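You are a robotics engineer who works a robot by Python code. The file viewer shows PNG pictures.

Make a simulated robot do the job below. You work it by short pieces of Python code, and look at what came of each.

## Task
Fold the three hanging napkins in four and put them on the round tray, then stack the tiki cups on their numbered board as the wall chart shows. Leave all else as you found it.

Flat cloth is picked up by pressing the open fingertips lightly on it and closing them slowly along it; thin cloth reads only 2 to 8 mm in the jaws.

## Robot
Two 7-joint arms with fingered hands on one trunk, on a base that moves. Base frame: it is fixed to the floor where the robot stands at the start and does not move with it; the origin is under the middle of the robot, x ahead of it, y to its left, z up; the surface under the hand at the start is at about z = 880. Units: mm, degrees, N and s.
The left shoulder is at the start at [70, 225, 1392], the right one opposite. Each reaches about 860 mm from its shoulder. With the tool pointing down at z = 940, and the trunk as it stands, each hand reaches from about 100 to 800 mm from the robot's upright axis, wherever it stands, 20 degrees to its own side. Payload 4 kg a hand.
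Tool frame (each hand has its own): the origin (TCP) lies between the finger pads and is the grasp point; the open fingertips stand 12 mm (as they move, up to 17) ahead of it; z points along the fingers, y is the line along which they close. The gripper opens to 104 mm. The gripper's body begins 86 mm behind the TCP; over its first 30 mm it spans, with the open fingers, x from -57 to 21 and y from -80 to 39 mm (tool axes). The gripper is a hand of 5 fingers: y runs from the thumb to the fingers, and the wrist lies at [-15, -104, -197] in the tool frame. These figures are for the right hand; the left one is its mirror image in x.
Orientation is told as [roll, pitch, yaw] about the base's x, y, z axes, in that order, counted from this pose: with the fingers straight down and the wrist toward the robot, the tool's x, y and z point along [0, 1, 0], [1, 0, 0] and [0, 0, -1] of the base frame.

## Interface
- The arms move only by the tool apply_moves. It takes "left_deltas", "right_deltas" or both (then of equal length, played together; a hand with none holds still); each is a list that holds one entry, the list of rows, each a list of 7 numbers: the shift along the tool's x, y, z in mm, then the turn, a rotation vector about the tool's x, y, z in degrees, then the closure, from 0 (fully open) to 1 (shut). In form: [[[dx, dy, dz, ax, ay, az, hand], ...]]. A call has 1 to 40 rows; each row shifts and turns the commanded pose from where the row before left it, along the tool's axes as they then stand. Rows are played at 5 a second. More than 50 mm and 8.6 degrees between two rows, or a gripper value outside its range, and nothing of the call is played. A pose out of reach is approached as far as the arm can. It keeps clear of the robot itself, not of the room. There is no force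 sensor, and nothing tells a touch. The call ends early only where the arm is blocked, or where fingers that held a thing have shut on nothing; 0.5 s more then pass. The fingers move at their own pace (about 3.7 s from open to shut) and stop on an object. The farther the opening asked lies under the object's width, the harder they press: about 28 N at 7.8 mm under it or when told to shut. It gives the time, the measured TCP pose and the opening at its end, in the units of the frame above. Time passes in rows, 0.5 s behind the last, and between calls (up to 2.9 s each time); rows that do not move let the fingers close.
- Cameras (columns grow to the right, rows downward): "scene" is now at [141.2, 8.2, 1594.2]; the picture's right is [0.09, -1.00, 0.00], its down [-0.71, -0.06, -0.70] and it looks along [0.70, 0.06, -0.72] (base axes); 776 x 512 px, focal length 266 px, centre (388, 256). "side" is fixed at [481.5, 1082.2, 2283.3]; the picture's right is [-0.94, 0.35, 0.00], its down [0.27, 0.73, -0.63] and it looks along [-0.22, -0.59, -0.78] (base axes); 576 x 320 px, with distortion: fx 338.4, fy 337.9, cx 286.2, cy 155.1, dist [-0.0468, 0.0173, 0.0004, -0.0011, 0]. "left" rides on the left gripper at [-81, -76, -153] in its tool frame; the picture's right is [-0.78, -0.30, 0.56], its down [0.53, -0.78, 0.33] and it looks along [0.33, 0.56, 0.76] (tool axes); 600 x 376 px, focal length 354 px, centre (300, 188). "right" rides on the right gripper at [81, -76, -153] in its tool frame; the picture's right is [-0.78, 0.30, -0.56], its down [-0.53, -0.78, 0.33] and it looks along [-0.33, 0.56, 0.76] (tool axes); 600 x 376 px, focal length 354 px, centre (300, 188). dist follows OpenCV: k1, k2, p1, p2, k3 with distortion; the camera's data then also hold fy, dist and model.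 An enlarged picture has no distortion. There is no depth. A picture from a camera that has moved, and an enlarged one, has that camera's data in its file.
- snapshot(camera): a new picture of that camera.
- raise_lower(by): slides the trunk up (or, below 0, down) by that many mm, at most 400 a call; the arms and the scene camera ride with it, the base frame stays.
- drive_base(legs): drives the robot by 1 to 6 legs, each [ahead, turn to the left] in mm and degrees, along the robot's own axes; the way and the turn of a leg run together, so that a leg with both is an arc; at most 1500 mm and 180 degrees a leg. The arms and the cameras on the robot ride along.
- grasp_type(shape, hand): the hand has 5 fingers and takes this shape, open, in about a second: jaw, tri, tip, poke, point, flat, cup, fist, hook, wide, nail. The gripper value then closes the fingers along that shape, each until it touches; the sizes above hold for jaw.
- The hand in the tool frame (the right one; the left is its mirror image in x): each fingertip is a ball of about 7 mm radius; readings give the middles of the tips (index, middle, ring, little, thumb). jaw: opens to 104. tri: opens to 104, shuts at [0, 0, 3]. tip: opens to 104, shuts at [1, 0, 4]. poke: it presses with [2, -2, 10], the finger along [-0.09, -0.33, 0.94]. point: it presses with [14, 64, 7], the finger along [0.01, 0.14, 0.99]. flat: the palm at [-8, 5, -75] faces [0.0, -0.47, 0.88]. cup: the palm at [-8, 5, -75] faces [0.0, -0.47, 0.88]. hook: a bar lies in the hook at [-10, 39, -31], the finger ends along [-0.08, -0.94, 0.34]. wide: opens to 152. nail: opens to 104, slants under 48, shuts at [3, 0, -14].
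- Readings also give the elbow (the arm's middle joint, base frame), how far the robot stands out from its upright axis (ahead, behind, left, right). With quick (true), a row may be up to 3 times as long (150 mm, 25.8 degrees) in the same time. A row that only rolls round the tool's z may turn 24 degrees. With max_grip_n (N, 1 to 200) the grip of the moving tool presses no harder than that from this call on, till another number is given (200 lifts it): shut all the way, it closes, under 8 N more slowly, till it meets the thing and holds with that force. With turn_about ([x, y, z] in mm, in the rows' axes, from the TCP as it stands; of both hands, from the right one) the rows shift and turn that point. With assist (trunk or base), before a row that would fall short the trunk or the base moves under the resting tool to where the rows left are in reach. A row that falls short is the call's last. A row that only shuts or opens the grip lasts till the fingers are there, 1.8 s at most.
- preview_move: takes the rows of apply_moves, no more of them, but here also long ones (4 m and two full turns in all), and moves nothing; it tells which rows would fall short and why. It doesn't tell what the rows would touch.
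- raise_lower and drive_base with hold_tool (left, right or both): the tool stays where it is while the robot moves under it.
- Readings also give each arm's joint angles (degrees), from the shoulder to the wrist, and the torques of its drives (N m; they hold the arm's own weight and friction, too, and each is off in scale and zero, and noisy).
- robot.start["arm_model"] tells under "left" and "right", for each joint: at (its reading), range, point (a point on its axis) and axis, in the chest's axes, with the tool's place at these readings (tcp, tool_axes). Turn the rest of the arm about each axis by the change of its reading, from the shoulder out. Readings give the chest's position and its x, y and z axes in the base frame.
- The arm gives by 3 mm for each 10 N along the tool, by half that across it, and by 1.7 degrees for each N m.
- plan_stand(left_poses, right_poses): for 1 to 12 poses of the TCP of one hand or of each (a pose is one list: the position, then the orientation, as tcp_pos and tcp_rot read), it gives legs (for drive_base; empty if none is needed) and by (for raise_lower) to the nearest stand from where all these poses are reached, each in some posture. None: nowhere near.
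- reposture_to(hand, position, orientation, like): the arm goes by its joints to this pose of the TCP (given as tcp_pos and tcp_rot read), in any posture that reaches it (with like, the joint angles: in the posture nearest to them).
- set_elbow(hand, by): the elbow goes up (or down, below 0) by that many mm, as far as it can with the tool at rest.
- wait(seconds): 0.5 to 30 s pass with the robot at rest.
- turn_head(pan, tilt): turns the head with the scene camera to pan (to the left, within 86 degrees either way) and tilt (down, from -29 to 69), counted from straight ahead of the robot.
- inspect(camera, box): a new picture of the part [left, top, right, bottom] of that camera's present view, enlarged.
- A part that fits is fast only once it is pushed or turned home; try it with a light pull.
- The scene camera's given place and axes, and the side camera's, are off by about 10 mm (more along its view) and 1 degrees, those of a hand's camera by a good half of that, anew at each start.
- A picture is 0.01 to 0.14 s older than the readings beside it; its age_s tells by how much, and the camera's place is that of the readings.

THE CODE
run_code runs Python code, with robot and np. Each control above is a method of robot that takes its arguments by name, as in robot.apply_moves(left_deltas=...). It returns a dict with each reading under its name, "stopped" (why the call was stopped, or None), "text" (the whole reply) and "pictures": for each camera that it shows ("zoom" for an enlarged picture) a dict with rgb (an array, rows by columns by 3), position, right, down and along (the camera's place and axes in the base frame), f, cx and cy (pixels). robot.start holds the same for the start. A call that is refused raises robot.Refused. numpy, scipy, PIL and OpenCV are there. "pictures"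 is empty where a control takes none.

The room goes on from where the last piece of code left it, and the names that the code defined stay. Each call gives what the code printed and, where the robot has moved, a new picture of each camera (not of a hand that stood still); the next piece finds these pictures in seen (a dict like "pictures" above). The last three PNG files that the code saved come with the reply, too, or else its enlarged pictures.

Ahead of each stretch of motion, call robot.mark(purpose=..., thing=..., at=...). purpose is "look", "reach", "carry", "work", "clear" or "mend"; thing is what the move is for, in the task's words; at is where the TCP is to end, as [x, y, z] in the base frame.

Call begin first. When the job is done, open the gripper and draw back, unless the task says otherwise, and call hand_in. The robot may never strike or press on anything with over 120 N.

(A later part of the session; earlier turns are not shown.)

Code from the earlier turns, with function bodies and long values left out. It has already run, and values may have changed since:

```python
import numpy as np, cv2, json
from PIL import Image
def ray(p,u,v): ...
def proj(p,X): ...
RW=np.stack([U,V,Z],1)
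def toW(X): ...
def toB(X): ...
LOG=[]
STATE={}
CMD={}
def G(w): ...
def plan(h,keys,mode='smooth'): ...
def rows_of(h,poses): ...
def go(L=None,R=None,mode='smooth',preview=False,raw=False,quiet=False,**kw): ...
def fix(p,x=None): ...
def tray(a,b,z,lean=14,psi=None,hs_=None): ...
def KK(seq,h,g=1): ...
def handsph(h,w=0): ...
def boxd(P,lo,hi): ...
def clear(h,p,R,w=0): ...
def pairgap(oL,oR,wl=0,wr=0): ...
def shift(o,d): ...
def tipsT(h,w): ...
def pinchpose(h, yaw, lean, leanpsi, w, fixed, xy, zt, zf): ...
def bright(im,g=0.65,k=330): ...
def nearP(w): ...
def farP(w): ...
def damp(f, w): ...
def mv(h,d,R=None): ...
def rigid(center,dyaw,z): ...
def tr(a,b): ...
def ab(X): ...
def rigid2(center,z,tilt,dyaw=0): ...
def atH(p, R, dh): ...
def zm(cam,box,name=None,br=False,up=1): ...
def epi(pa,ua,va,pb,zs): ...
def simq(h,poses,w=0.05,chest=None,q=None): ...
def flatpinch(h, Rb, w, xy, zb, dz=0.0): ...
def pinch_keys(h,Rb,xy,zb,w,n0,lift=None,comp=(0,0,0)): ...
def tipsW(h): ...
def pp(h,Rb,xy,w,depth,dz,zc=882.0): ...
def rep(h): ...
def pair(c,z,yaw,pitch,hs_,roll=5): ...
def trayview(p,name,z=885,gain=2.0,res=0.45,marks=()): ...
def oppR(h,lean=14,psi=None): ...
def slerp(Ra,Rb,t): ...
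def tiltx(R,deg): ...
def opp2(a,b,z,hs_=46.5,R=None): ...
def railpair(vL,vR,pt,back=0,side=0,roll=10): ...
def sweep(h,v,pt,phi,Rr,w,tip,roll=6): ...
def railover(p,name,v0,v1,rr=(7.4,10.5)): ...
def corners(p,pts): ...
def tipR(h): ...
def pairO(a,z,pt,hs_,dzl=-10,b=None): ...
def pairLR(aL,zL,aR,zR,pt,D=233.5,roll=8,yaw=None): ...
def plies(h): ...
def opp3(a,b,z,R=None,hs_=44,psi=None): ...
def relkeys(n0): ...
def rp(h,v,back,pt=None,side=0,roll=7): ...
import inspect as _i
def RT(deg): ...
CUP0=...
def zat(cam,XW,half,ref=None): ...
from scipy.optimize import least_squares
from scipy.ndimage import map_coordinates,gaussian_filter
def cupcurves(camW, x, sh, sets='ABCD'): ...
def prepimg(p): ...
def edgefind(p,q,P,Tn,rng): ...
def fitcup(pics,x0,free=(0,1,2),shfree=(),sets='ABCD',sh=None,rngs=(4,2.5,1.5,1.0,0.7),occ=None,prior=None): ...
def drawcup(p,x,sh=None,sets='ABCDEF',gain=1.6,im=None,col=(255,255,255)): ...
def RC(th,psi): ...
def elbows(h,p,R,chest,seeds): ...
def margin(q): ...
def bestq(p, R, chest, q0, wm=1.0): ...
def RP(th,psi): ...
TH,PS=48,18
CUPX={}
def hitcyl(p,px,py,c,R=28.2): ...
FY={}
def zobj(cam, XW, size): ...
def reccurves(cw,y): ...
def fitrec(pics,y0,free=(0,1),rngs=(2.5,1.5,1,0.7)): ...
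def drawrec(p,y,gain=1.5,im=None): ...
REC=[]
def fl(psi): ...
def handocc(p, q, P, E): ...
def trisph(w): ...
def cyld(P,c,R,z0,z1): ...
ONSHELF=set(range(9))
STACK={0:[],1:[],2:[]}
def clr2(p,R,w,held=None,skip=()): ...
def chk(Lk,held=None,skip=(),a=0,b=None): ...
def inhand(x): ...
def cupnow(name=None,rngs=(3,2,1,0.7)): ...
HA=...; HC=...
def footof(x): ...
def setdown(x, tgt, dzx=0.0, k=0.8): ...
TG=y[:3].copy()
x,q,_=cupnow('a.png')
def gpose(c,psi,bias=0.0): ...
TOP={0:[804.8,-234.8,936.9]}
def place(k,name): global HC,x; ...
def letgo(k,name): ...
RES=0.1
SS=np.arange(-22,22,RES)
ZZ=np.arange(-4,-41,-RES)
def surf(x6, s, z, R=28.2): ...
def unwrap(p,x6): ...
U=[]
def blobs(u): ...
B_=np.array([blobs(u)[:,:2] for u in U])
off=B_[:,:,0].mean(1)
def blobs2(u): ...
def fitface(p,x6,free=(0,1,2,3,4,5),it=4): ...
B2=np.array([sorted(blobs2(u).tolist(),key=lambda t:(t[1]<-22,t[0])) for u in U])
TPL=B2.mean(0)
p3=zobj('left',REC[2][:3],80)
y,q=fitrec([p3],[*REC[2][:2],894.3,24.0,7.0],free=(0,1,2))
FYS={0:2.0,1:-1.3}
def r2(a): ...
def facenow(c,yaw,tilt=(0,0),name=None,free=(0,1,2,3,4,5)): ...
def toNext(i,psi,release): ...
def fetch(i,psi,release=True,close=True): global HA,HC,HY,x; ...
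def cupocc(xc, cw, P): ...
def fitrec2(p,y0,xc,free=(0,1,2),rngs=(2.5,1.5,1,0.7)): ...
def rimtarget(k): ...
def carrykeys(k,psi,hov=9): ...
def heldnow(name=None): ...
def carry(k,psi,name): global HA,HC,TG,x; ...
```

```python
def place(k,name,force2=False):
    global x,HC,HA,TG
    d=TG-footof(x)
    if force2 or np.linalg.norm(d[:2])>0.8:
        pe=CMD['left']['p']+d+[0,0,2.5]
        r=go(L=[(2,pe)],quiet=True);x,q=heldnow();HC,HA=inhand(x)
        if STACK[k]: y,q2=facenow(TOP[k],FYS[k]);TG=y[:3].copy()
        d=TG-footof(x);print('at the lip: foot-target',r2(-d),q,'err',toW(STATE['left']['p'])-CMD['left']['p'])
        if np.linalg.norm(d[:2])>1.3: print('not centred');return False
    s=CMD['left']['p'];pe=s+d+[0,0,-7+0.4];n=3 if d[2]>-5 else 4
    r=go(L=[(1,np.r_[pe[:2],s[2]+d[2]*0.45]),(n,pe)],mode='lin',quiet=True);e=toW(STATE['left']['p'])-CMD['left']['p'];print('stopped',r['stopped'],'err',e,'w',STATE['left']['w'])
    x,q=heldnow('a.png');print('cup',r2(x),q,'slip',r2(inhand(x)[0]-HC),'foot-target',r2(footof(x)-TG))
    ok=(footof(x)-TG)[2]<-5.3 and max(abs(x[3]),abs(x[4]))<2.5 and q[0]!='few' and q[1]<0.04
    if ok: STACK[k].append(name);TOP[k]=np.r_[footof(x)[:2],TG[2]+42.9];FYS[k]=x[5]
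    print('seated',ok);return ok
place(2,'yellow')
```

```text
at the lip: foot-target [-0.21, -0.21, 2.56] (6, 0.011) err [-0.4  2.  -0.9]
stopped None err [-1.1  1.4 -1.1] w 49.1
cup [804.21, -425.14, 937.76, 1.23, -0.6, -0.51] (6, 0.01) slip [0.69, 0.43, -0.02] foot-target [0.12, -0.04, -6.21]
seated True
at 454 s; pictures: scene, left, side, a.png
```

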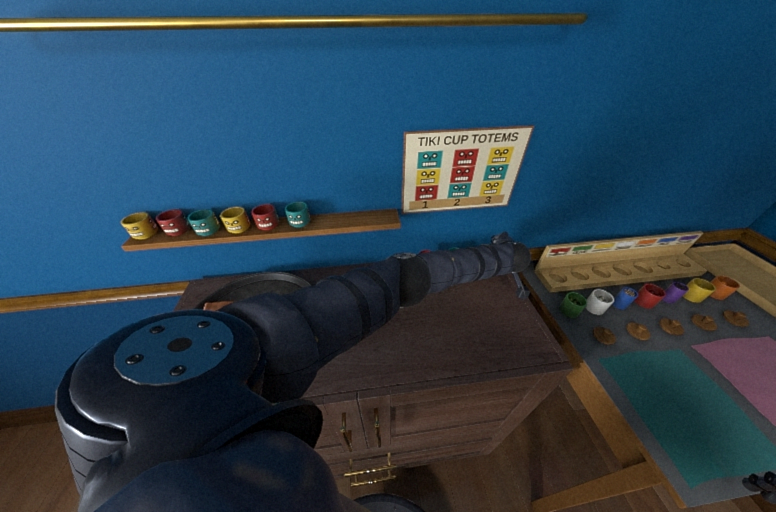

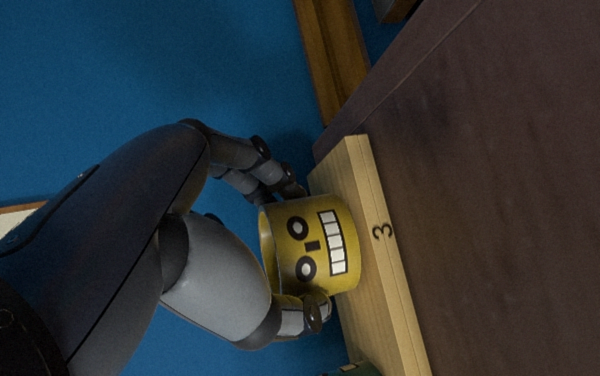

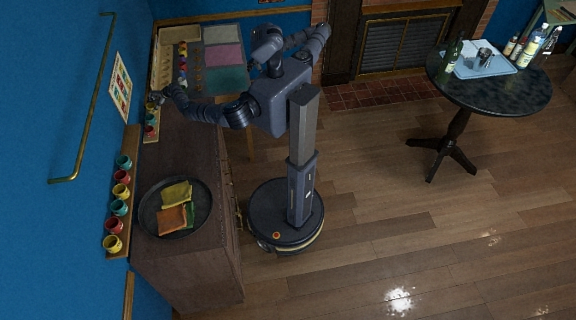

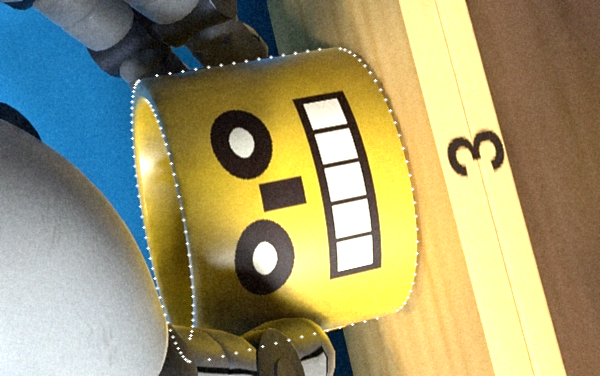

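```python
def letgo(k):
    p0=CMD['left']['p'];R0_=CMD['left']['R'];f0=R0_[:,2]*[1,1,0];f0/=np.linalg.norm(f0)
    a=p0-46*f0+[0,0,36]
    robot.mark(purpose='clear',thing=STACK[k][-1]+' tiki cup',at=toB(a).tolist())
    r=go(L=[(2,p0,R0_,G(66)),(3,p0,R0_,G(69)),(6,a,R0_,G(69))],quiet=True)
    y,q=facenow(TOP[k],FYS[k],name='c.png');print('let go',r['stopped'],STATE['left']['w'],'cup',r2(y),q,'expected',r2(TOP[k]))
    ok=q[0]!='few' and max(abs(y[3]),abs(y[4]))<1.2 and abs(y[2]-TOP[k][2])<1.5
    if ok: TOP[k]=y[:3].copy();FYS[k]=y[5]
    return ok
if letgo(2): fetch(5,24,release=False)
```

```text
let go None 69.4 cup [804.76, -423.33, 936.45, 0.0, 0.06, -0.75] (7, 0.008) expected [804.73, -424.07, 936.88]
{'shelf': 16.8, 'wall': 4.4, 'board': 125.6, 'cups': 3.6, 'stack': 84.4} 29
stopped None w 48.6 q [ 55. 116. -74. 118.  36. -30.  12.] err [-0.9  1.5  1.6]
cup [836.05, 122.18, 1120.24, 0.0, 0.08, -7.21] (7, 0.012) in hand [12.57, 0.69, -7.47] tips [[-9.5, 31.6, 4.1], [8.9, 31.7, 3.9], [-0.8, -33.1, 3.5]]
 stack 1 0 [807.75, -235.76, 934.1, 0.07, 0.34, 2.64] (7, 0.022)
 stack 2 0 [807.56, -329.76, 934.6, 0.04, 0.18, -1.37] (7, 0.021)
 stack 3 0 [808.14, -425.67, 933.9, 0.26, 0.5, -0.73] (7, 0.02)
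at 463 s; pictures: scene, left, side, c.png, a.png, b.png
```

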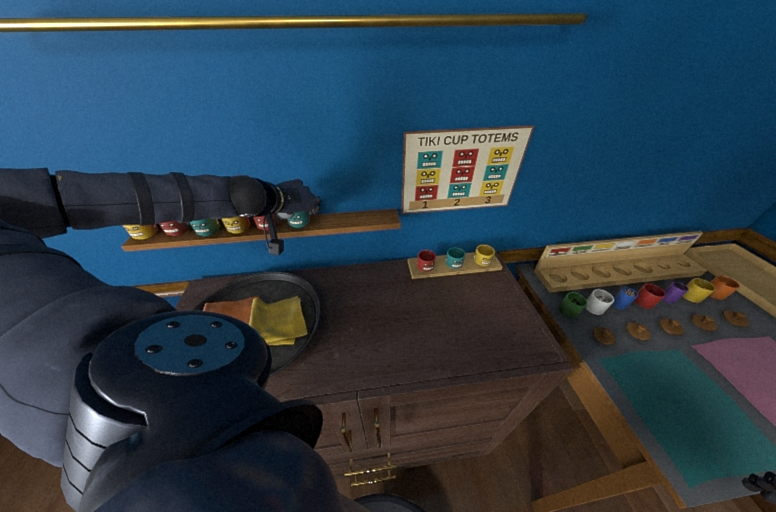

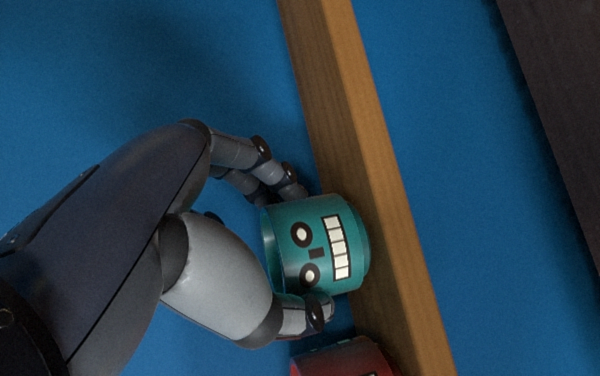

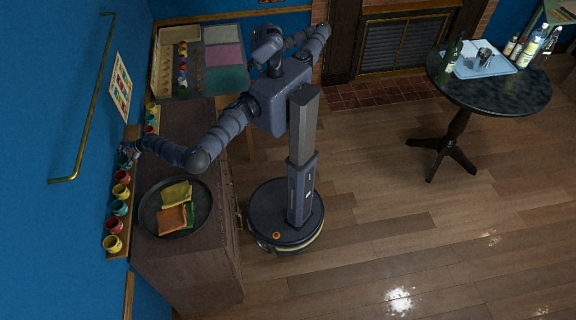

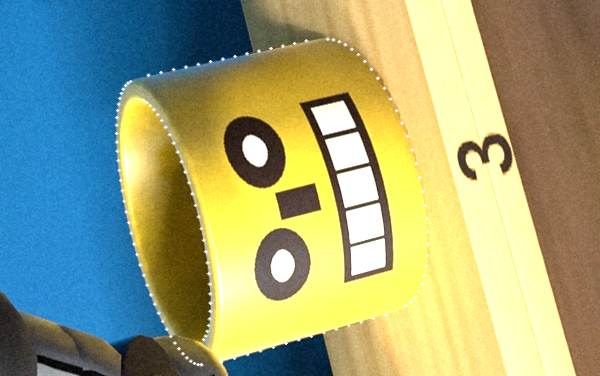

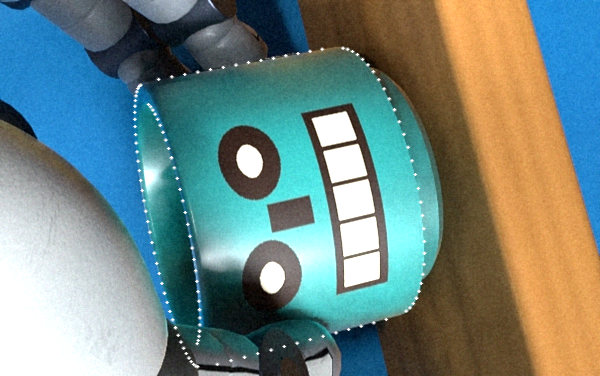

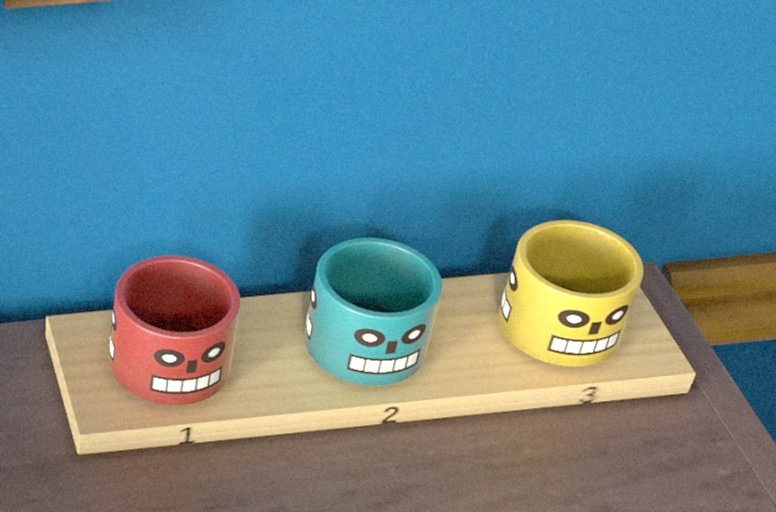

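```python
BIAS={0:np.array([0.2,-1.0,0]),1:np.array([0.2,-1.3,0]),2:np.array([0.3,-2.7,0])}
_src=_i.getsource(carrykeys).replace("rimtarget(k)+[0.2,-1.0,7+hov+1.0]-Rp@HC","rimtarget(k)+BIAS[k]+[0,0,7+hov+1.0]-Rp@(HC-50*HA)-[0,0,50]")
exec(_src)
carry(2,30,'teal')
```

```text
{'shelf': 9.1, 'wall': 7.8, 'board': 83.3, 'cups': 18.5, 'stack': 40.3} 24
stopped None w 48.9 q [ 69.   9. -69.  37.   7. -61.  16.] err [-1.   1.4 -1.4]
cup [800.75, -424.6, 997.45, -0.94, -4.16, -3.33] (6, 0.098) slip [-0.17, -1.79, -3.79]
lower cup [805.14, -423.56, 936.47, 0.05, 0.12, -0.58] (7, 0.009)
foot - target [-0.76, -1.86, 11.12]
at 468 s; pictures: scene, left, side, a.png, b.png
```

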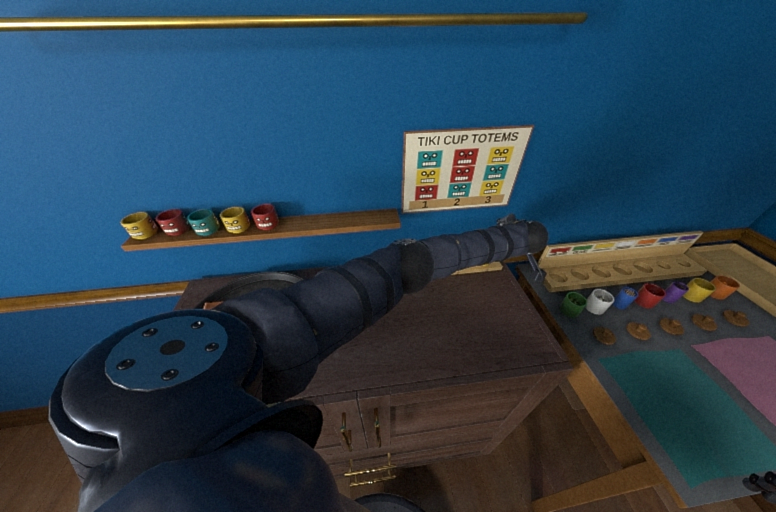

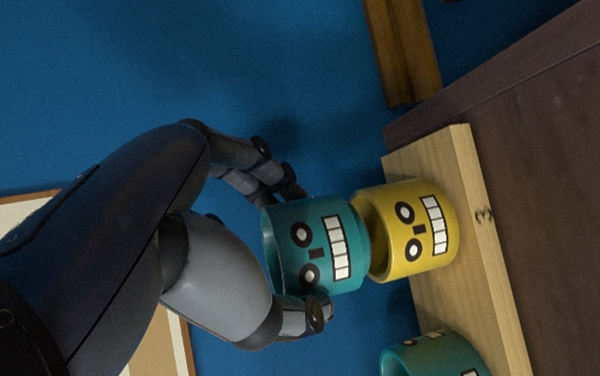

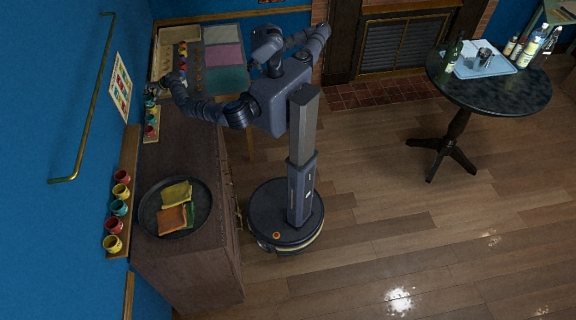

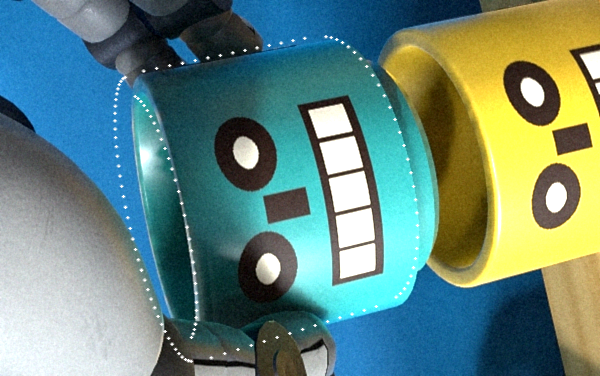

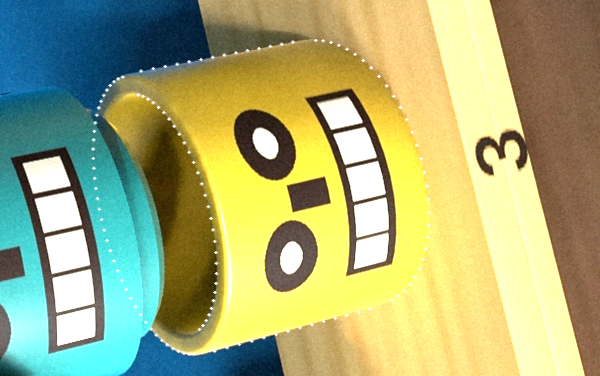

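```python
def blobs3(u,sft):
    g=gaussian_filter(u.astype(float).min(2),1.2);s,z=np.meshgrid(SS,ZZ);o=[];ix=[]
    for j,t in enumerate(TPL):
        c=t+sft
        for it in range(4):
            ds,dz=s-c[0],z-c[1]
            if j<2: rr=np.hypot(ds/3.15,dz/2.4);core=rr<0.65;m=rr<1.4;ring=(rr>1.3)&(rr<1.7)
            else: core=(abs(ds)<2.1)&(abs(dz)<2.6);m=(abs(ds)<3.34)&(abs(dz)<4.2);ring=(abs(ds)<2.5)&(abs(abs(dz)-4.2)<0.25)
            if core.sum()<50 or ring.sum()<20: c=None;break
            co=np.linalg.lstsq(np.c_[np.ones(core.sum()),ds[core],dz[core]],g[core],rcond=None)[0];dk=np.percentile(g[ring],40)
            if co[0]-dk<12: c=None;break
            w_=np.clip(((g[m]-dk)/np.maximum(co[0]+co[1]*ds[m]+co[2]*dz[m]-dk,5)-0.35)/0.3,0,1)
            if w_.sum()<500: c=None;break
            c=np.array([(s[m]*w_).sum(),(z[m]*w_).sum()])/w_.sum()
        if c is not None: o.append(c);ix.append(j)
    return np.array(o).reshape(-1,2),np.array(ix,int)
def coarse(u):
    b=blobs2(u);best=(0,np.zeros(2))
    for j in range(len(b)):
        for t in TPL:
            sft=b[j]-t
            if abs(sft[0])>8 or abs(sft[1])>6: continue
            D=np.linalg.norm(b[:,None]-(TPL+sft)[None],axis=2);sc=np.maximum(0,1.5-D.min(1)).sum()-0.02*np.linalg.norm(sft)
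            if sc>best[0]: best=(sc,sft)
    return best[1]
B3=np.array([blobs3(u,coarse(u))[0] for u in U]);B3[:,:,0]-=B3[:,:,0].mean(1)[:,None];print(r2(B3.mean(0)-TPL),B3.std(0).max());TPL=B3.mean(0)
def fitface(p,x6,free=(0,1,2,3,4,5),it=4):
    x6=np.array(x6,float);q=fix(p);free=list(free);t0=x6[3:5].copy()
    for n_ in range(it):
        u=unwrap(p,x6);b,ix=blobs3(u,coarse(u) if n_==0 else np.zeros(2))
        if len(b)<5: return x6,('few',len(b))
        t=TPL[ix];uv=proj(q,toB(surf(x6,b[:,0],b[:,1])));mm=np.linalg.norm(toW(q['position'])-x6[:3])/q['f']
        def res(v):
            y=x6.copy();y[free]=v;return np.r_[((proj(q,toB(surf(y,t[:,0],t[:,1])))-uv)*mm).ravel(),(0.1 if n_==0 else 0.004)*(y[3:5]-t0)]
        s=least_squares(res,x6[free],loss='soft_l1',f_scale=0.03);x6[free]=s.x
    return x6,(len(b),round(float(np.sqrt((s.fun[:-2]**2).mean())),3))
HC=np.array([12.57,0.69,-7.47]);HA=RP(TH,0).T@np.array([0,0,1.])
for t in range(2):
    x,q=heldnow('a.png');print('cup',r2(x),q,'slip',r2(inhand(x)[0]-HC))
y,q=facenow(TOP[2],FYS[2]);print('lower',r2(y),q);TG=y[:3].copy();print('foot-target',r2(footof(x)-TG))
```

```text
[[0.0, 0.0], [-0.0, 0.0], [-0.0, 0.0], [-0.0, -0.0], [-0.0, 0.0], [-0.0, 0.0], [0.01, 0.0]] 0.0322762141068831
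cup [803.81, -424.47, 995.24, 0.51, 0.25, -1.45] (7, 0.011) slip [-0.0, -0.37, -0.29]
cup [803.76, -424.47, 995.27, 0.51, 0.21, -1.45] (7, 0.012) slip [-0.01, -0.39, -0.34]
lower [805.0, -423.58, 936.57, 0.04, 0.06, -0.59] (7, 0.005)
foot-target [-1.42, -0.45, 8.7]
at 468 s; pictures: a.png
```

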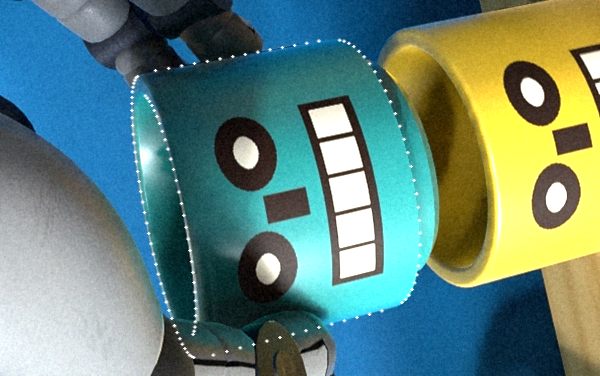

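```python
HC,HA=inhand(x)
place(2,'teal')
```

```text
at the lip: foot-target [0.65, -0.06, 2.68] (7, 0.01) err [-0.8  2.  -1. ]
stopped None err [-1.   1.4 -1.5] w 49.1
cup [804.44, -423.92, 979.73, 0.56, -0.4, -1.03] (7, 0.009) slip [0.54, 0.14, -0.08] foot-target [-0.22, 0.22, -6.67]
seated True
at 470 s; pictures: scene, left, side, a.png
```

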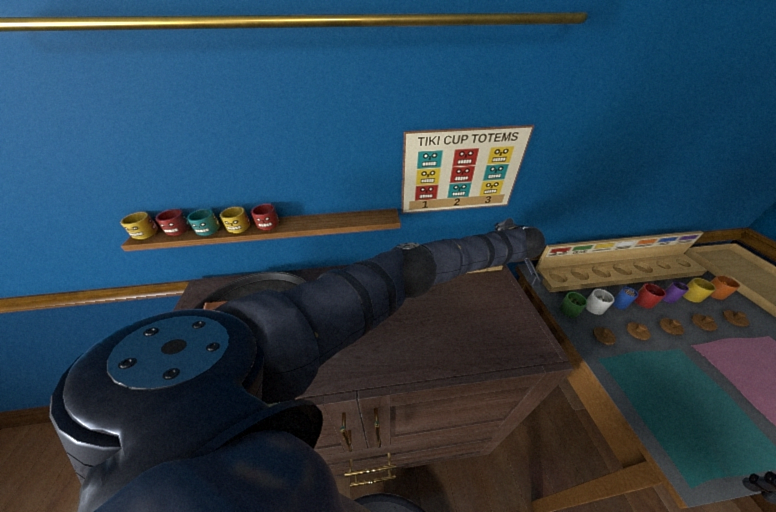

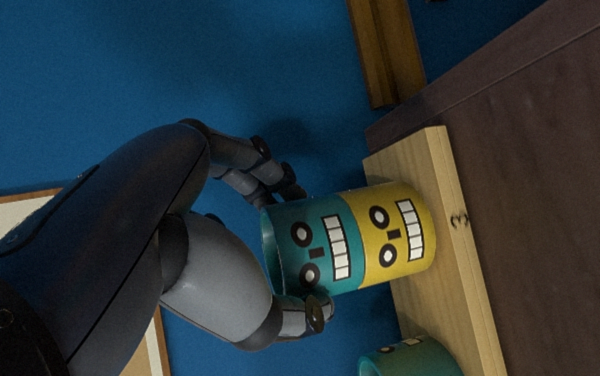

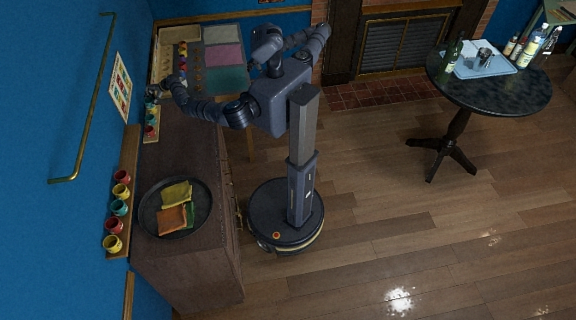

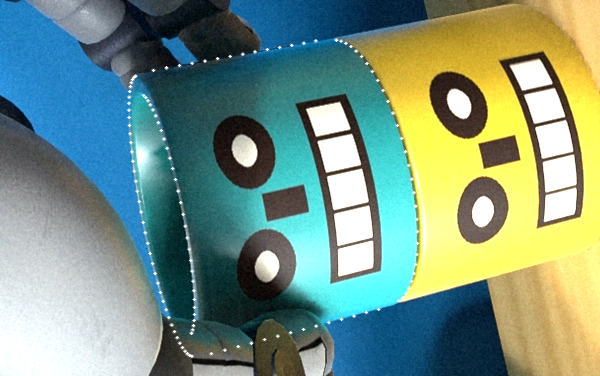

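```python
print(letgo(2))
GB=np.array([0.6,-1.1,-1.2])
def gpose(c,psi,bias=0.0):
    f,l=fl(psi);return np.array(c[:3],float)-3.0*f-bias*l+[0,0,-16]+GB,RP(TH,psi)
for i,ps_ in [(4,26),(3,24),(2,24),(1,19),(0,22)]:
    Lk,n,pg=toNext(i,ps_,False);pl=plan('left',Lk);Q=simq('left',pl[:n]);print(i,n);print(Q[[n-12,n-9,n-6,n-3,n-1]])
```

```text
let go None 67.9 cup [804.6, -423.33, 978.5, 0.06, 0.04, -0.88] (7, 0.006) expected [804.79, -423.42, 979.3]
True
4 25
[[ 54. 103. -59. 135.  35. -64.  21.   0.]
 [ 57. 125. -70. 133.  37. -38.  18.   0.]
 [ 54. 132. -75. 127.  40. -24.  13.   0.]
 [ 54. 127. -79. 117.  38. -19.  11.   0.]
 [ 55. 125. -80. 114.  37. -17.  11.   0.]]
3 27
[[ 57. 123. -70. 135.  35. -41.  19.   0.]
 [ 54. 138. -78. 128.  38. -17.  13.   0.]
 [ 49. 141. -82. 120.  38.  -3.  11.   0.]
 [ 49. 133. -85. 110.  38.   0.  11.   0.]
 [ 49. 131. -86. 106.  37.   1.  10.   0.]]
2 29
[[ 55. 136. -78. 131.  35. -21.  15.   0.]
 [ 50. 144. -86. 119.  35.   1.  13.   0.]
 [ 47. 143. -90. 110.  32.  12.  16.   0.]
 [ 48. 135. -91.  99.  32.  15.  15.   0.]
 [ 48. 132. -92.  95.  32.  16.  15.   0.]]
1 32
[[  49.  144.  -88.  116.   27.    9.   18.    1.]
 [  46.  143.  -95.  101.   31.   26.   14.    0.]
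 [  46.  140.  -98.   90.   29.   35.   15.    0.]
 [  46.  131.  -99.   79.   29.   37.   16.    0.]
 [  47.  127. -100.   75.   30.   38.   17.    0.]]
0 34
[[  11.  142.  -97.  106.   81.   47.  -18.    0.]
 [  13.  135. -106.   89.   74.   57.   -8.    0.]
 [  15.  129. -112.   76.   72.   63.   -2.    0.]
 [  16.  120. -113.   63.   72.   63.    3.    0.]
 [  17.  116. -114.   57.   72.   64.    5.    0.]]
at 472 s; pictures: scene, left, side, c.png
```

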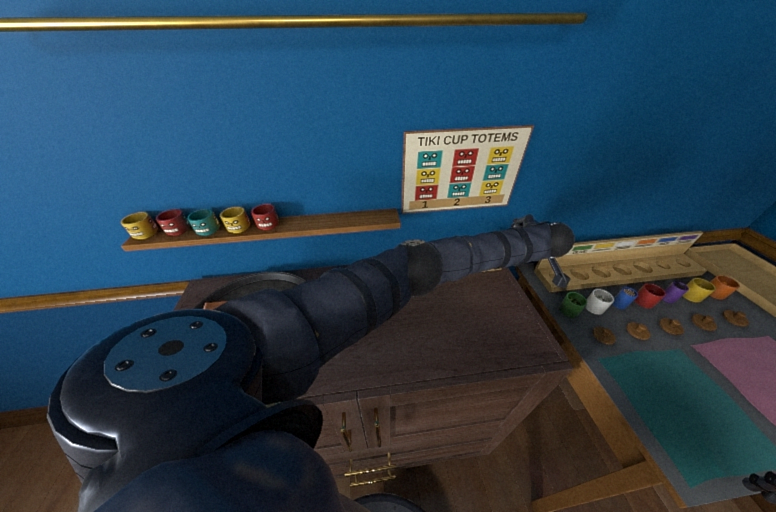

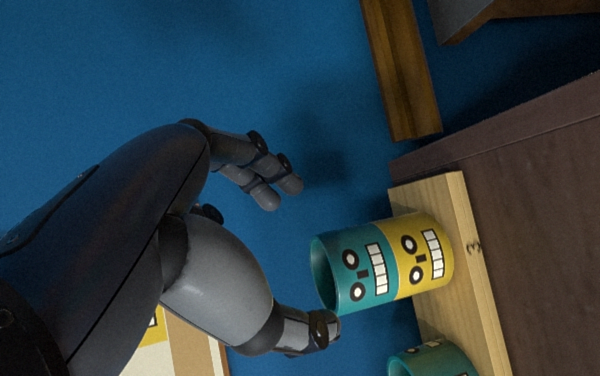

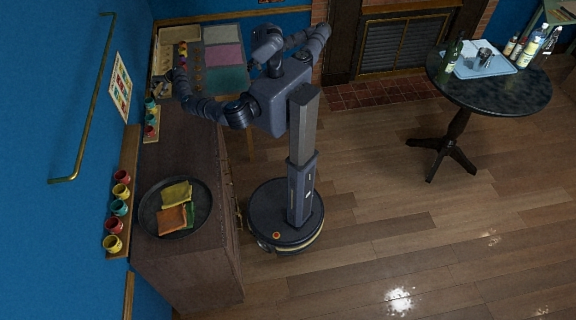

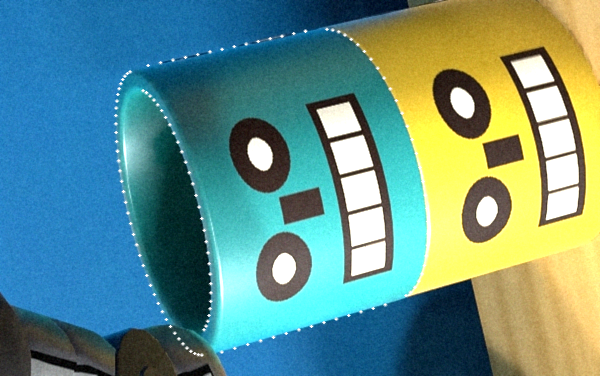

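```python
PITCH=42.1
def toNext(i,psi,release=False):
    a=CMD['left']['p'];R0_=CMD['left']['R'];pg,Rg=gpose(CUPX[i],psi);f,l=fl(psi)
    c=pg-46*f+[0,0,33];K=[];n=0
    b=np.array([764,max(-190,a[1]+75),1112.])
    n+=max(4,int(np.ceil(np.linalg.norm(b-a)/31)));K.append((n,b,slerp(R0_,Rg,0.4),G(68)))
    m=np.array([790,(b[1]+c[1])/2,1141.]);n+=int(np.ceil(np.linalg.norm(m-b)/42));K.append((n,m,slerp(R0_,Rg,0.8),G(66)))
    n+=int(np.ceil(np.linalg.norm(c-m)/34));K.append((n,c,Rg,G(65)))
    K+=[(n+3,pg-15*f+[0,0,11],Rg,G(65)),(n+5,pg,Rg,G(65))];n+=5
    K+=[(n+1,pg,Rg,G(65)),(n+3,pg,Rg,G(52)),(n+5,pg,Rg,G(46))]
    return K,n,pg
def fetch(i,psi,close=True):
    global HC,HA,x,HY
    Lk,n,pg=toNext(i,psi);pl=plan('left',Lk)
    if not close: pl=pl[:n]
    rs=[clr2(p-GB,R,104*(1-g)+1.5) for p,R,g in pl[1:n]];m={k_:round(float(min(r[k_] for r in rs)),1) for k_ in rs[0]};print(m,len(pl))
    assert m['shelf']>10 and m['wall']>0.5 and m['cups']>0.5 and m['stack']>8
    pv=robot.preview_move(left_deltas=[rows_of('left',pl)]);assert 'every row' in pv['text'],pv['text']
    robot.mark(purpose='reach',thing=CUP0[i][0]+' tiki cup',at=toB(pg).tolist())
    r=go(L=pl,raw=True,quiet=True,max_grip_n=12);print('stopped',r['stopped'],'w',STATE['left']['w'],'q',STATE['left']['q'].round(0),'err',toW(STATE['left']['p'])-CMD['left']['p'])
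    x,q=facenow(CUPX[i],FY[i],name='a.png')
    HC,HA=inhand(x);HY=x[5]-psi;print('cup',r2(x),q,'in hand',r2(HC),'tips',STATE['left']['tips'][[0,1,4]].tolist());ONSHELF.discard(i)
    pS=zobj('scene',[804,-330,960],230);Image.fromarray(bright(pS['rgb'])).save('b.png')
    if i>0:
        try:
            y,q=facenow(CUPX[i-1],FY[i-1]);print('next cup',r2(y),q,'was',r2(CUPX[i-1]))
        except Exception as e: print(e)
fetch(4,26)
```

```text
{'shelf': 16.8, 'wall': 4.9, 'board': 107.6, 'cups': 3.6, 'stack': 23.0} 31
stopped None w 49.9 q [ 57. 125. -81. 114.  40. -18.   7.] err [0.1 1.  1.7]
cup [836.27, 201.67, 1120.34, 0.03, 0.02, 2.04] (7, 0.009) in hand [13.4, 1.71, -8.34] tips [[-9.0, 32.1, 3.7], [8.1, 32.5, 3.7], [-0.4, -32.3, 2.5]]
next cup [831.69, 277.72, 1120.3, 0.0, 0.0, -0.09] ('few', 1) was [831.69, 277.72, 1120.3]
at 479 s; pictures: scene, left, side, a.png, b.png
```

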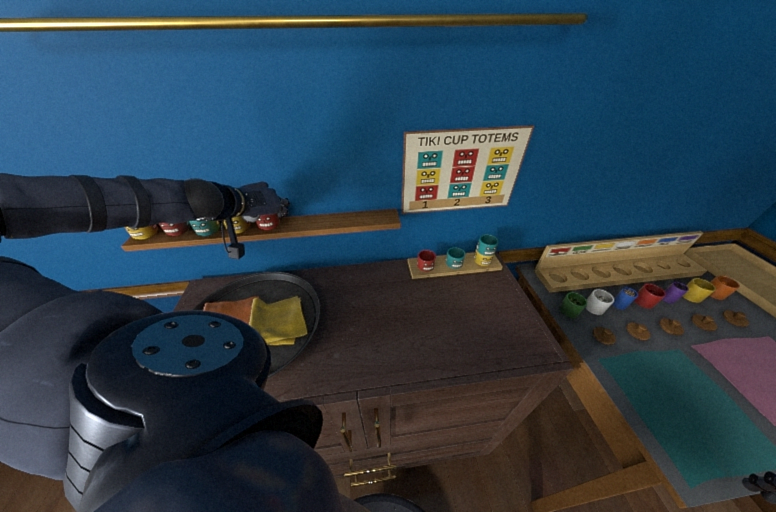

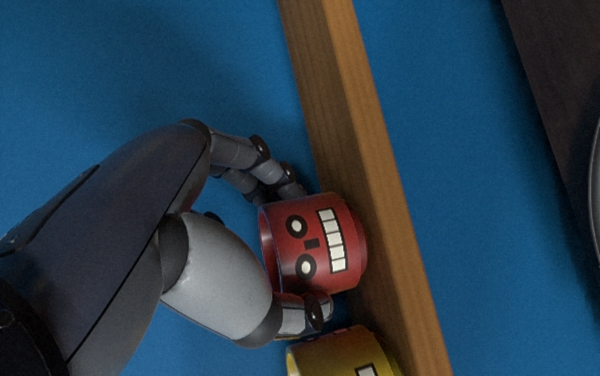

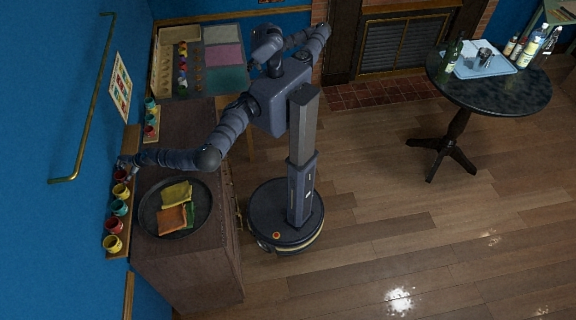

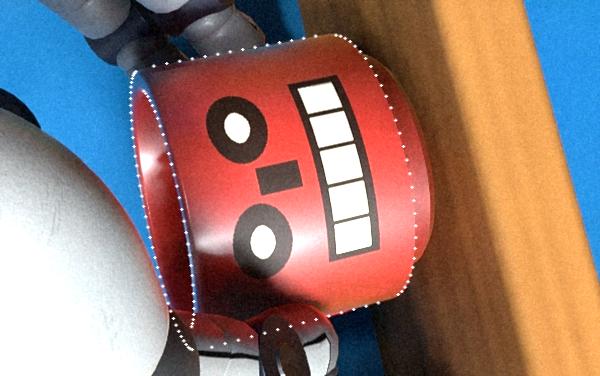

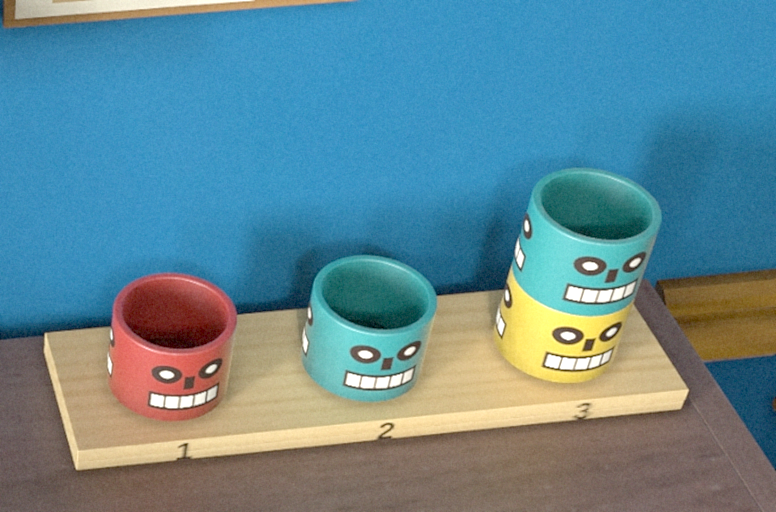

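```python
exec(_i.getsource(place).replace("[0,0,-7+0.4]","[0,0,-7.1]").replace("TG[2]+42.9","TG[2]+PITCH"))
Rp=RP(TH,23);pf=rimtarget(1)-Rp@HC;S_=trisph(70);P_=pf+S_[:,:3]@Rp.T
print('room to stack 3',(cyld(P_,TOP[2],28.2,895,TOP[2][2])-S_[:,3]).min())
carry(1,23,'red')
```

```text
room to stack 3 0.006596888859039751
{'shelf': 9.1, 'wall': 8.6, 'board': 82.8, 'cups': 12.1, 'stack': 30.9} 24
stopped None w 49.9 q [ 60.  34. -68.  76.  10. -67.  15.] err [ 0.   1.5 -0.7]
cup [805.33, -327.89, 995.71, 0.31, -0.88, -0.9] (7, 0.009) slip [-0.23, -0.16, -0.05]
lower cup [805.05, -328.46, 936.34, 0.06, 0.09, -1.19] (7, 0.007)
foot - target [1.04, 0.85, 9.37]
at 485 s; pictures: scene, left, side, a.png, b.png
```

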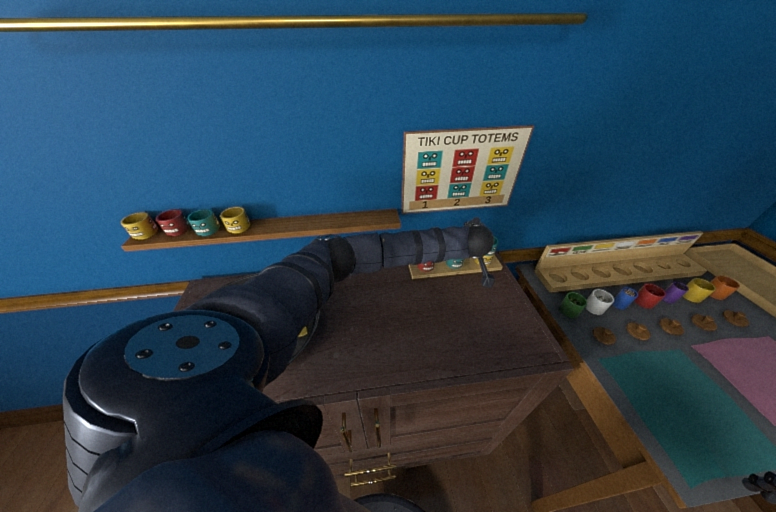

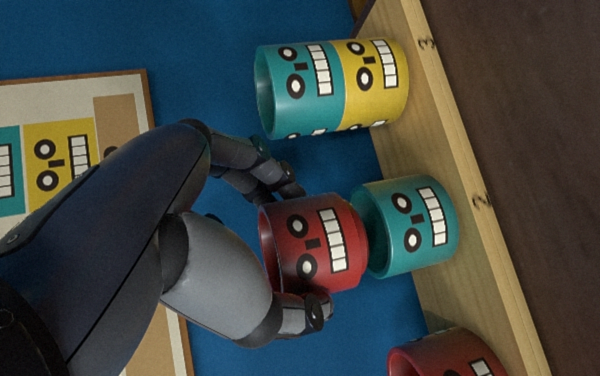

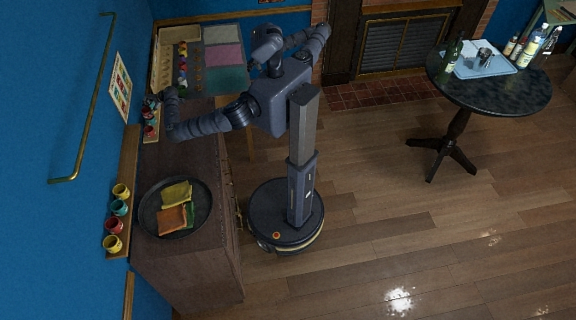

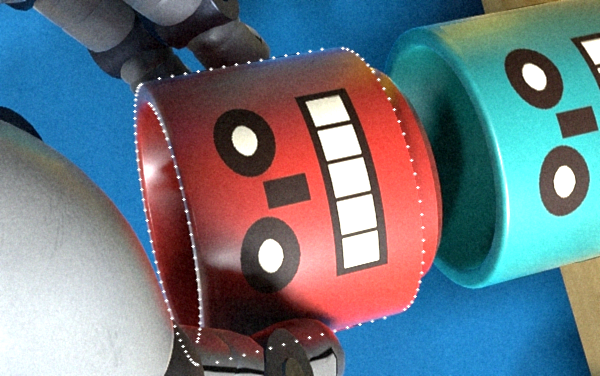

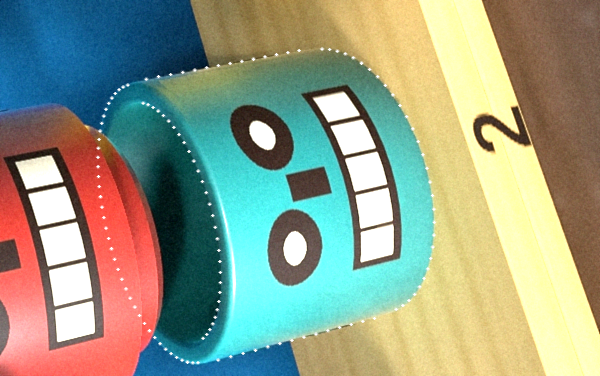

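```python
pF=zm('left',[170,105,330,205]);Image.fromarray(bright(pF['rgb'])).resize((1200,752),Image.BICUBIC).save('a.png')
pD=zobj('side',[804,-370,980],170);Image.fromarray(bright(pD['rgb'])).resize((1152,640),Image.BICUBIC).save('b.png')
def hitT(p,px,py,xv):
    s=STATE['left'];o,d=ray(fix(p),px,py);o=s['R'].T@(o-s['p']);d=s['R'].T@d;return o+d*(xv-o[0])/d[0]
print([k for k,_ in LOG[-5:]],len(LOG))
pOpen=None
import glob;print(sorted(glob.glob('*left*'))[-6:])
```

```text
['scene', 'right', 'left', 'side'] 4
[]
at 485 s; pictures: a.png, b.png
```

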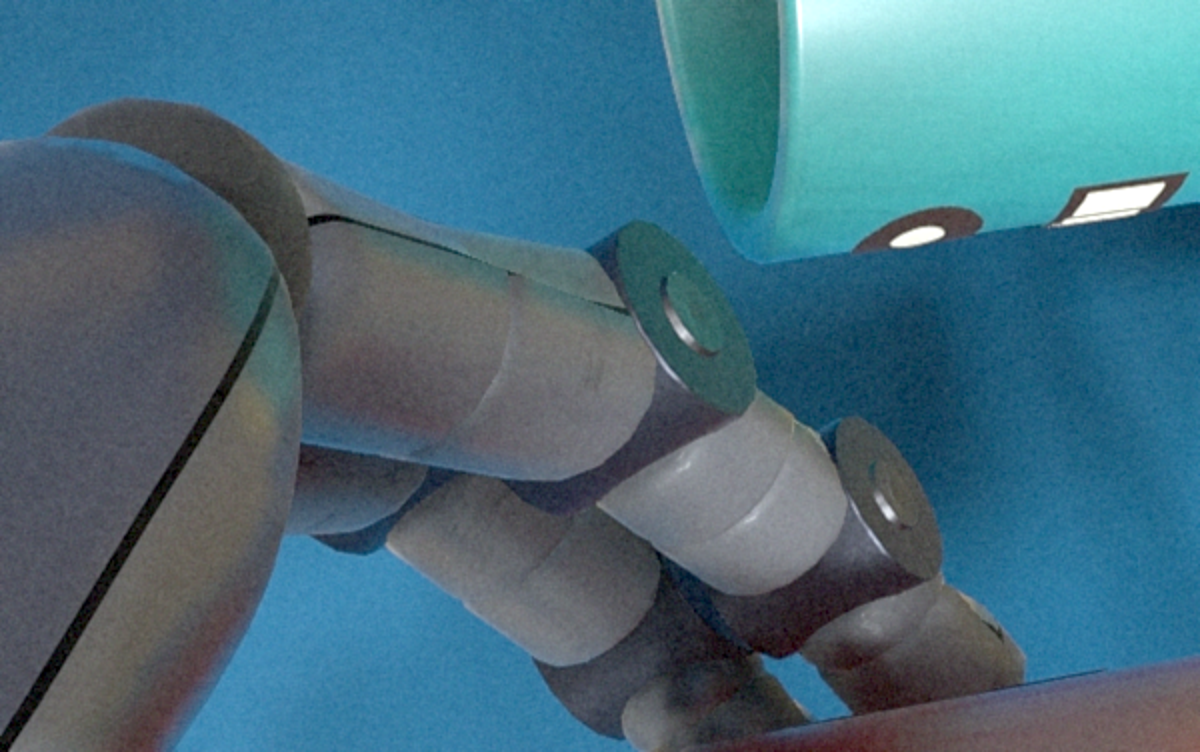

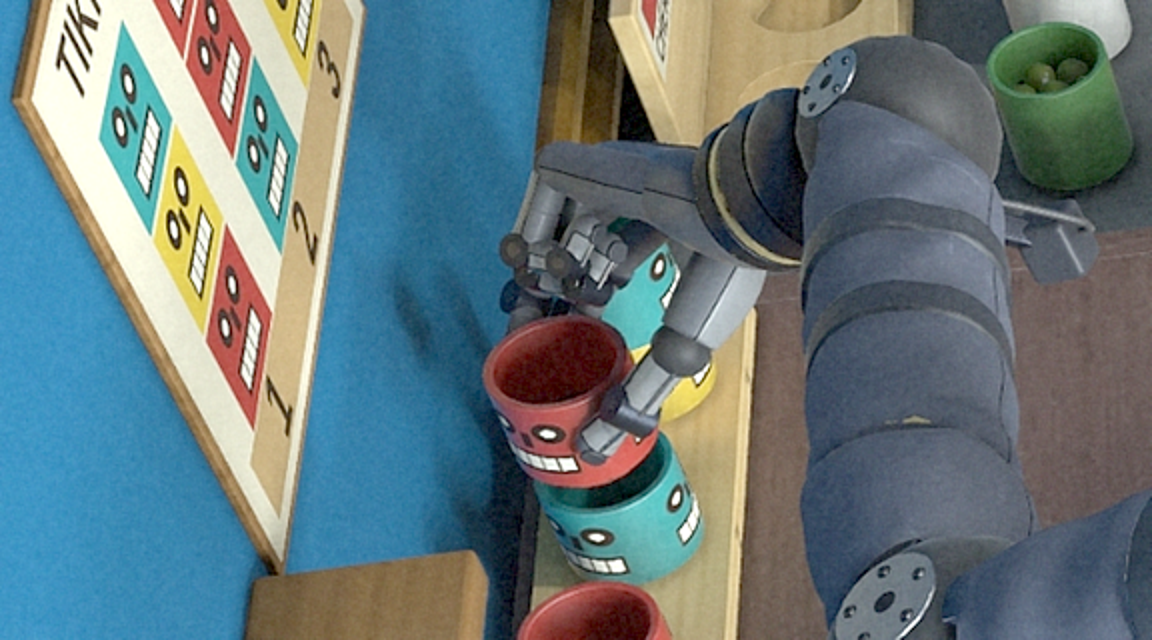

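```python
pw=robot.snapshot(camera='left')['pictures']['left'];pw['cam']='left'
for xv in (-16,-18,-20):
    print(xv,'PIP',r2(hitT(pF,344,157.5,xv)),'top',r2(hitT(pF,318,111,xv)),'DIP',r2(hitT(pF,446,247,xv)),'open PIP',r2(hitT(pw,258,141,xv)),'open DIP',r2(hitT(pw,284,164,xv)),'closed',r2(hitT(pw,259,147,xv)),r2(hitT(pw,283,171,xv)))
def ringpts(c,R): t=np.linspace(0,2*np.pi,24,endpoint=False);return np.vstack([np.c_[np.full(24,xx_),c[1]+R*np.cos(t),c[2]+R*np.sin(t)] for xx_ in (-18,-9,0)])
for nm,c in [('closed PIP',hitT(pF,344,157.5,-18)),('open PIP',hitT(pw,258,141,-18)),('open DIP',hitT(pw,284,164,-18))]:
    P_=pf+ringpts(c,8.5)@Rp.T;print(nm,round(cyld(P_,TOP[2],28.2,895,TOP[2][2]).min(),1))
```

```text
-16 PIP [-16.0, 47.49, -32.19] top [-16.0, 55.01, -35.47] DIP [-16.0, 41.56, -9.37] open PIP [-16.0, 50.72, -34.22] open DIP [-16.0, 45.1, -12.68] closed [-16.0, 45.64, -35.15] [-16.0, 37.61, -16.98]
-18 PIP [-18.0, 43.76, -35.88] top [-18.0, 51.06, -39.06] DIP [-18.0, 38.0, -13.71] open PIP [-18.0, 46.89, -37.85] open DIP [-18.0, 41.43, -16.93] closed [-18.0, 41.96, -38.75] [-18.0, 34.17, -21.11]
-20 PIP [-20.0, 40.03, -39.57] top [-20.0, 47.11, -42.66] DIP [-20.0, 34.44, -18.06] open PIP [-20.0, 43.07, -41.48] open DIP [-20.0, 37.77, -21.18] closed [-20.0, 38.28, -42.36] [-20.0, 30.72, -25.24]
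closed PIP 8.7
open PIP 5.8
open DIP 12.1
at 485 s; pictures: none, as the robot has not moved
```

```python
place(1,'red')
```

```text
at the lip: foot-target [-0.09, 0.39, 2.45] (7, 0.009) err [-0.1  2.  -0.7]
stopped None err [-0.2  2.2 -0.3] w 49.9
cup [804.36, -328.39, 979.58, 0.29, -0.81, -0.87] (7, 0.01) slip [0.1, -0.08, 0.15] foot-target [0.03, 0.33, -6.77]
seated True
at 486 s; pictures: scene, left, side, a.png
```

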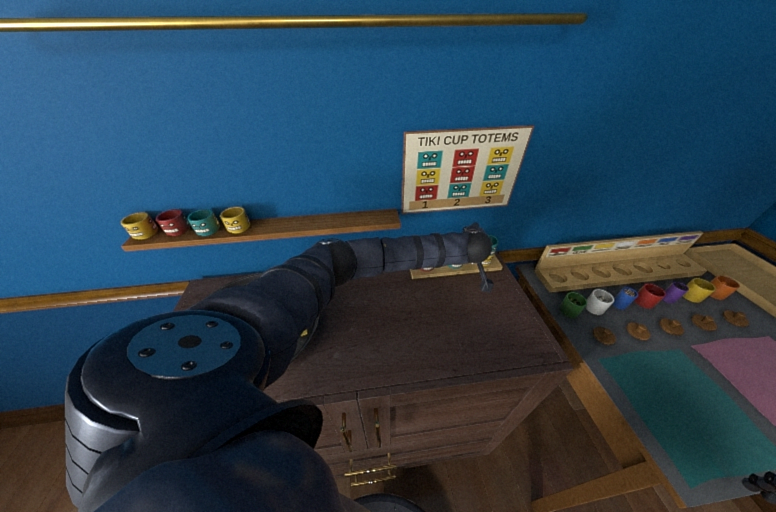

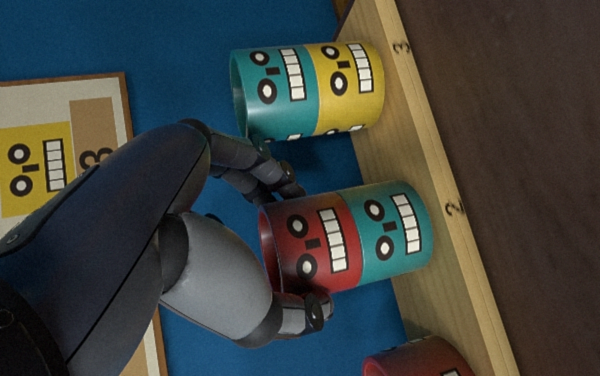

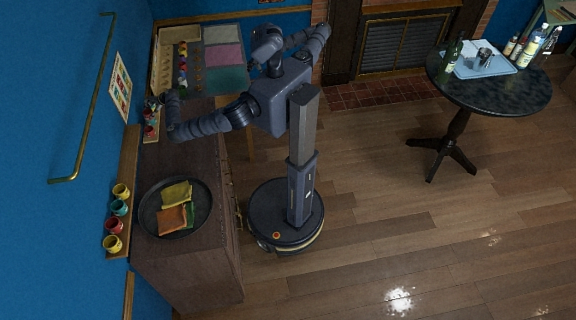

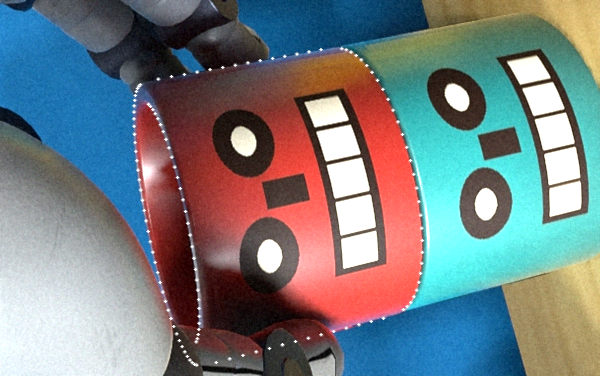

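```python
def letgo(k,w=69,back=46,upz=36):
    p0=CMD['left']['p'];R0_=CMD['left']['R'];f0=R0_[:,2]*[1,1,0];f0/=np.linalg.norm(f0)
    a=p0-back*f0+[0,0,upz]
    robot.mark(purpose='clear',thing=STACK[k][-1]+' tiki cup',at=toB(a).tolist())
    r=go(L=[(2,p0,R0_,G(min(w,66))),(3,p0,R0_,G(w)),(6,a,R0_,G(w))],quiet=True)
    y,q=facenow(TOP[k],FYS[k],name='c.png');print('let go',r['stopped'],STATE['left']['w'],'cup',r2(y),q,'expected',r2(TOP[k]))
    ok=q[0]!='few' and max(abs(y[3]),abs(y[4]))<1.2 and abs(y[2]-TOP[k][2])<1.5
    if ok: TOP[k]=y[:3].copy();FYS[k]=y[5]
    return ok
GB=np.array([0.0,-0.6,-1.4])
if letgo(1,w=65,back=42,upz=40): fetch(3,24)
```

```text
let go None 65.0 cup [804.75, -328.13, 978.11, 0.05, 0.16, -0.81] (7, 0.01) expected [805.07, -328.13, 978.46]
{'shelf': 16.8, 'wall': 9.5, 'board': 119.8, 'cups': 3.6, 'stack': 34.8} 30
stopped None w 48.9 q [ 48. 131. -85. 106.  47.   2.   1.] err [0.4 1.2 2.4]
cup [832.19, 277.58, 1120.34, 0.24, 0.22, -0.05] (7, 0.008) in hand [13.09, 0.69, -7.94] tips [[-9.0, 32.5, 3.8], [7.6, 32.1, 3.4], [0.3, -33.0, 3.1]]
next cup [831.6, 354.94, 1120.3, 0.0, 0.0, -0.13] ('few', 1) was [831.6, 354.94, 1120.3]
at 496 s; pictures: scene, left, side, c.png, a.png, b.png
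```

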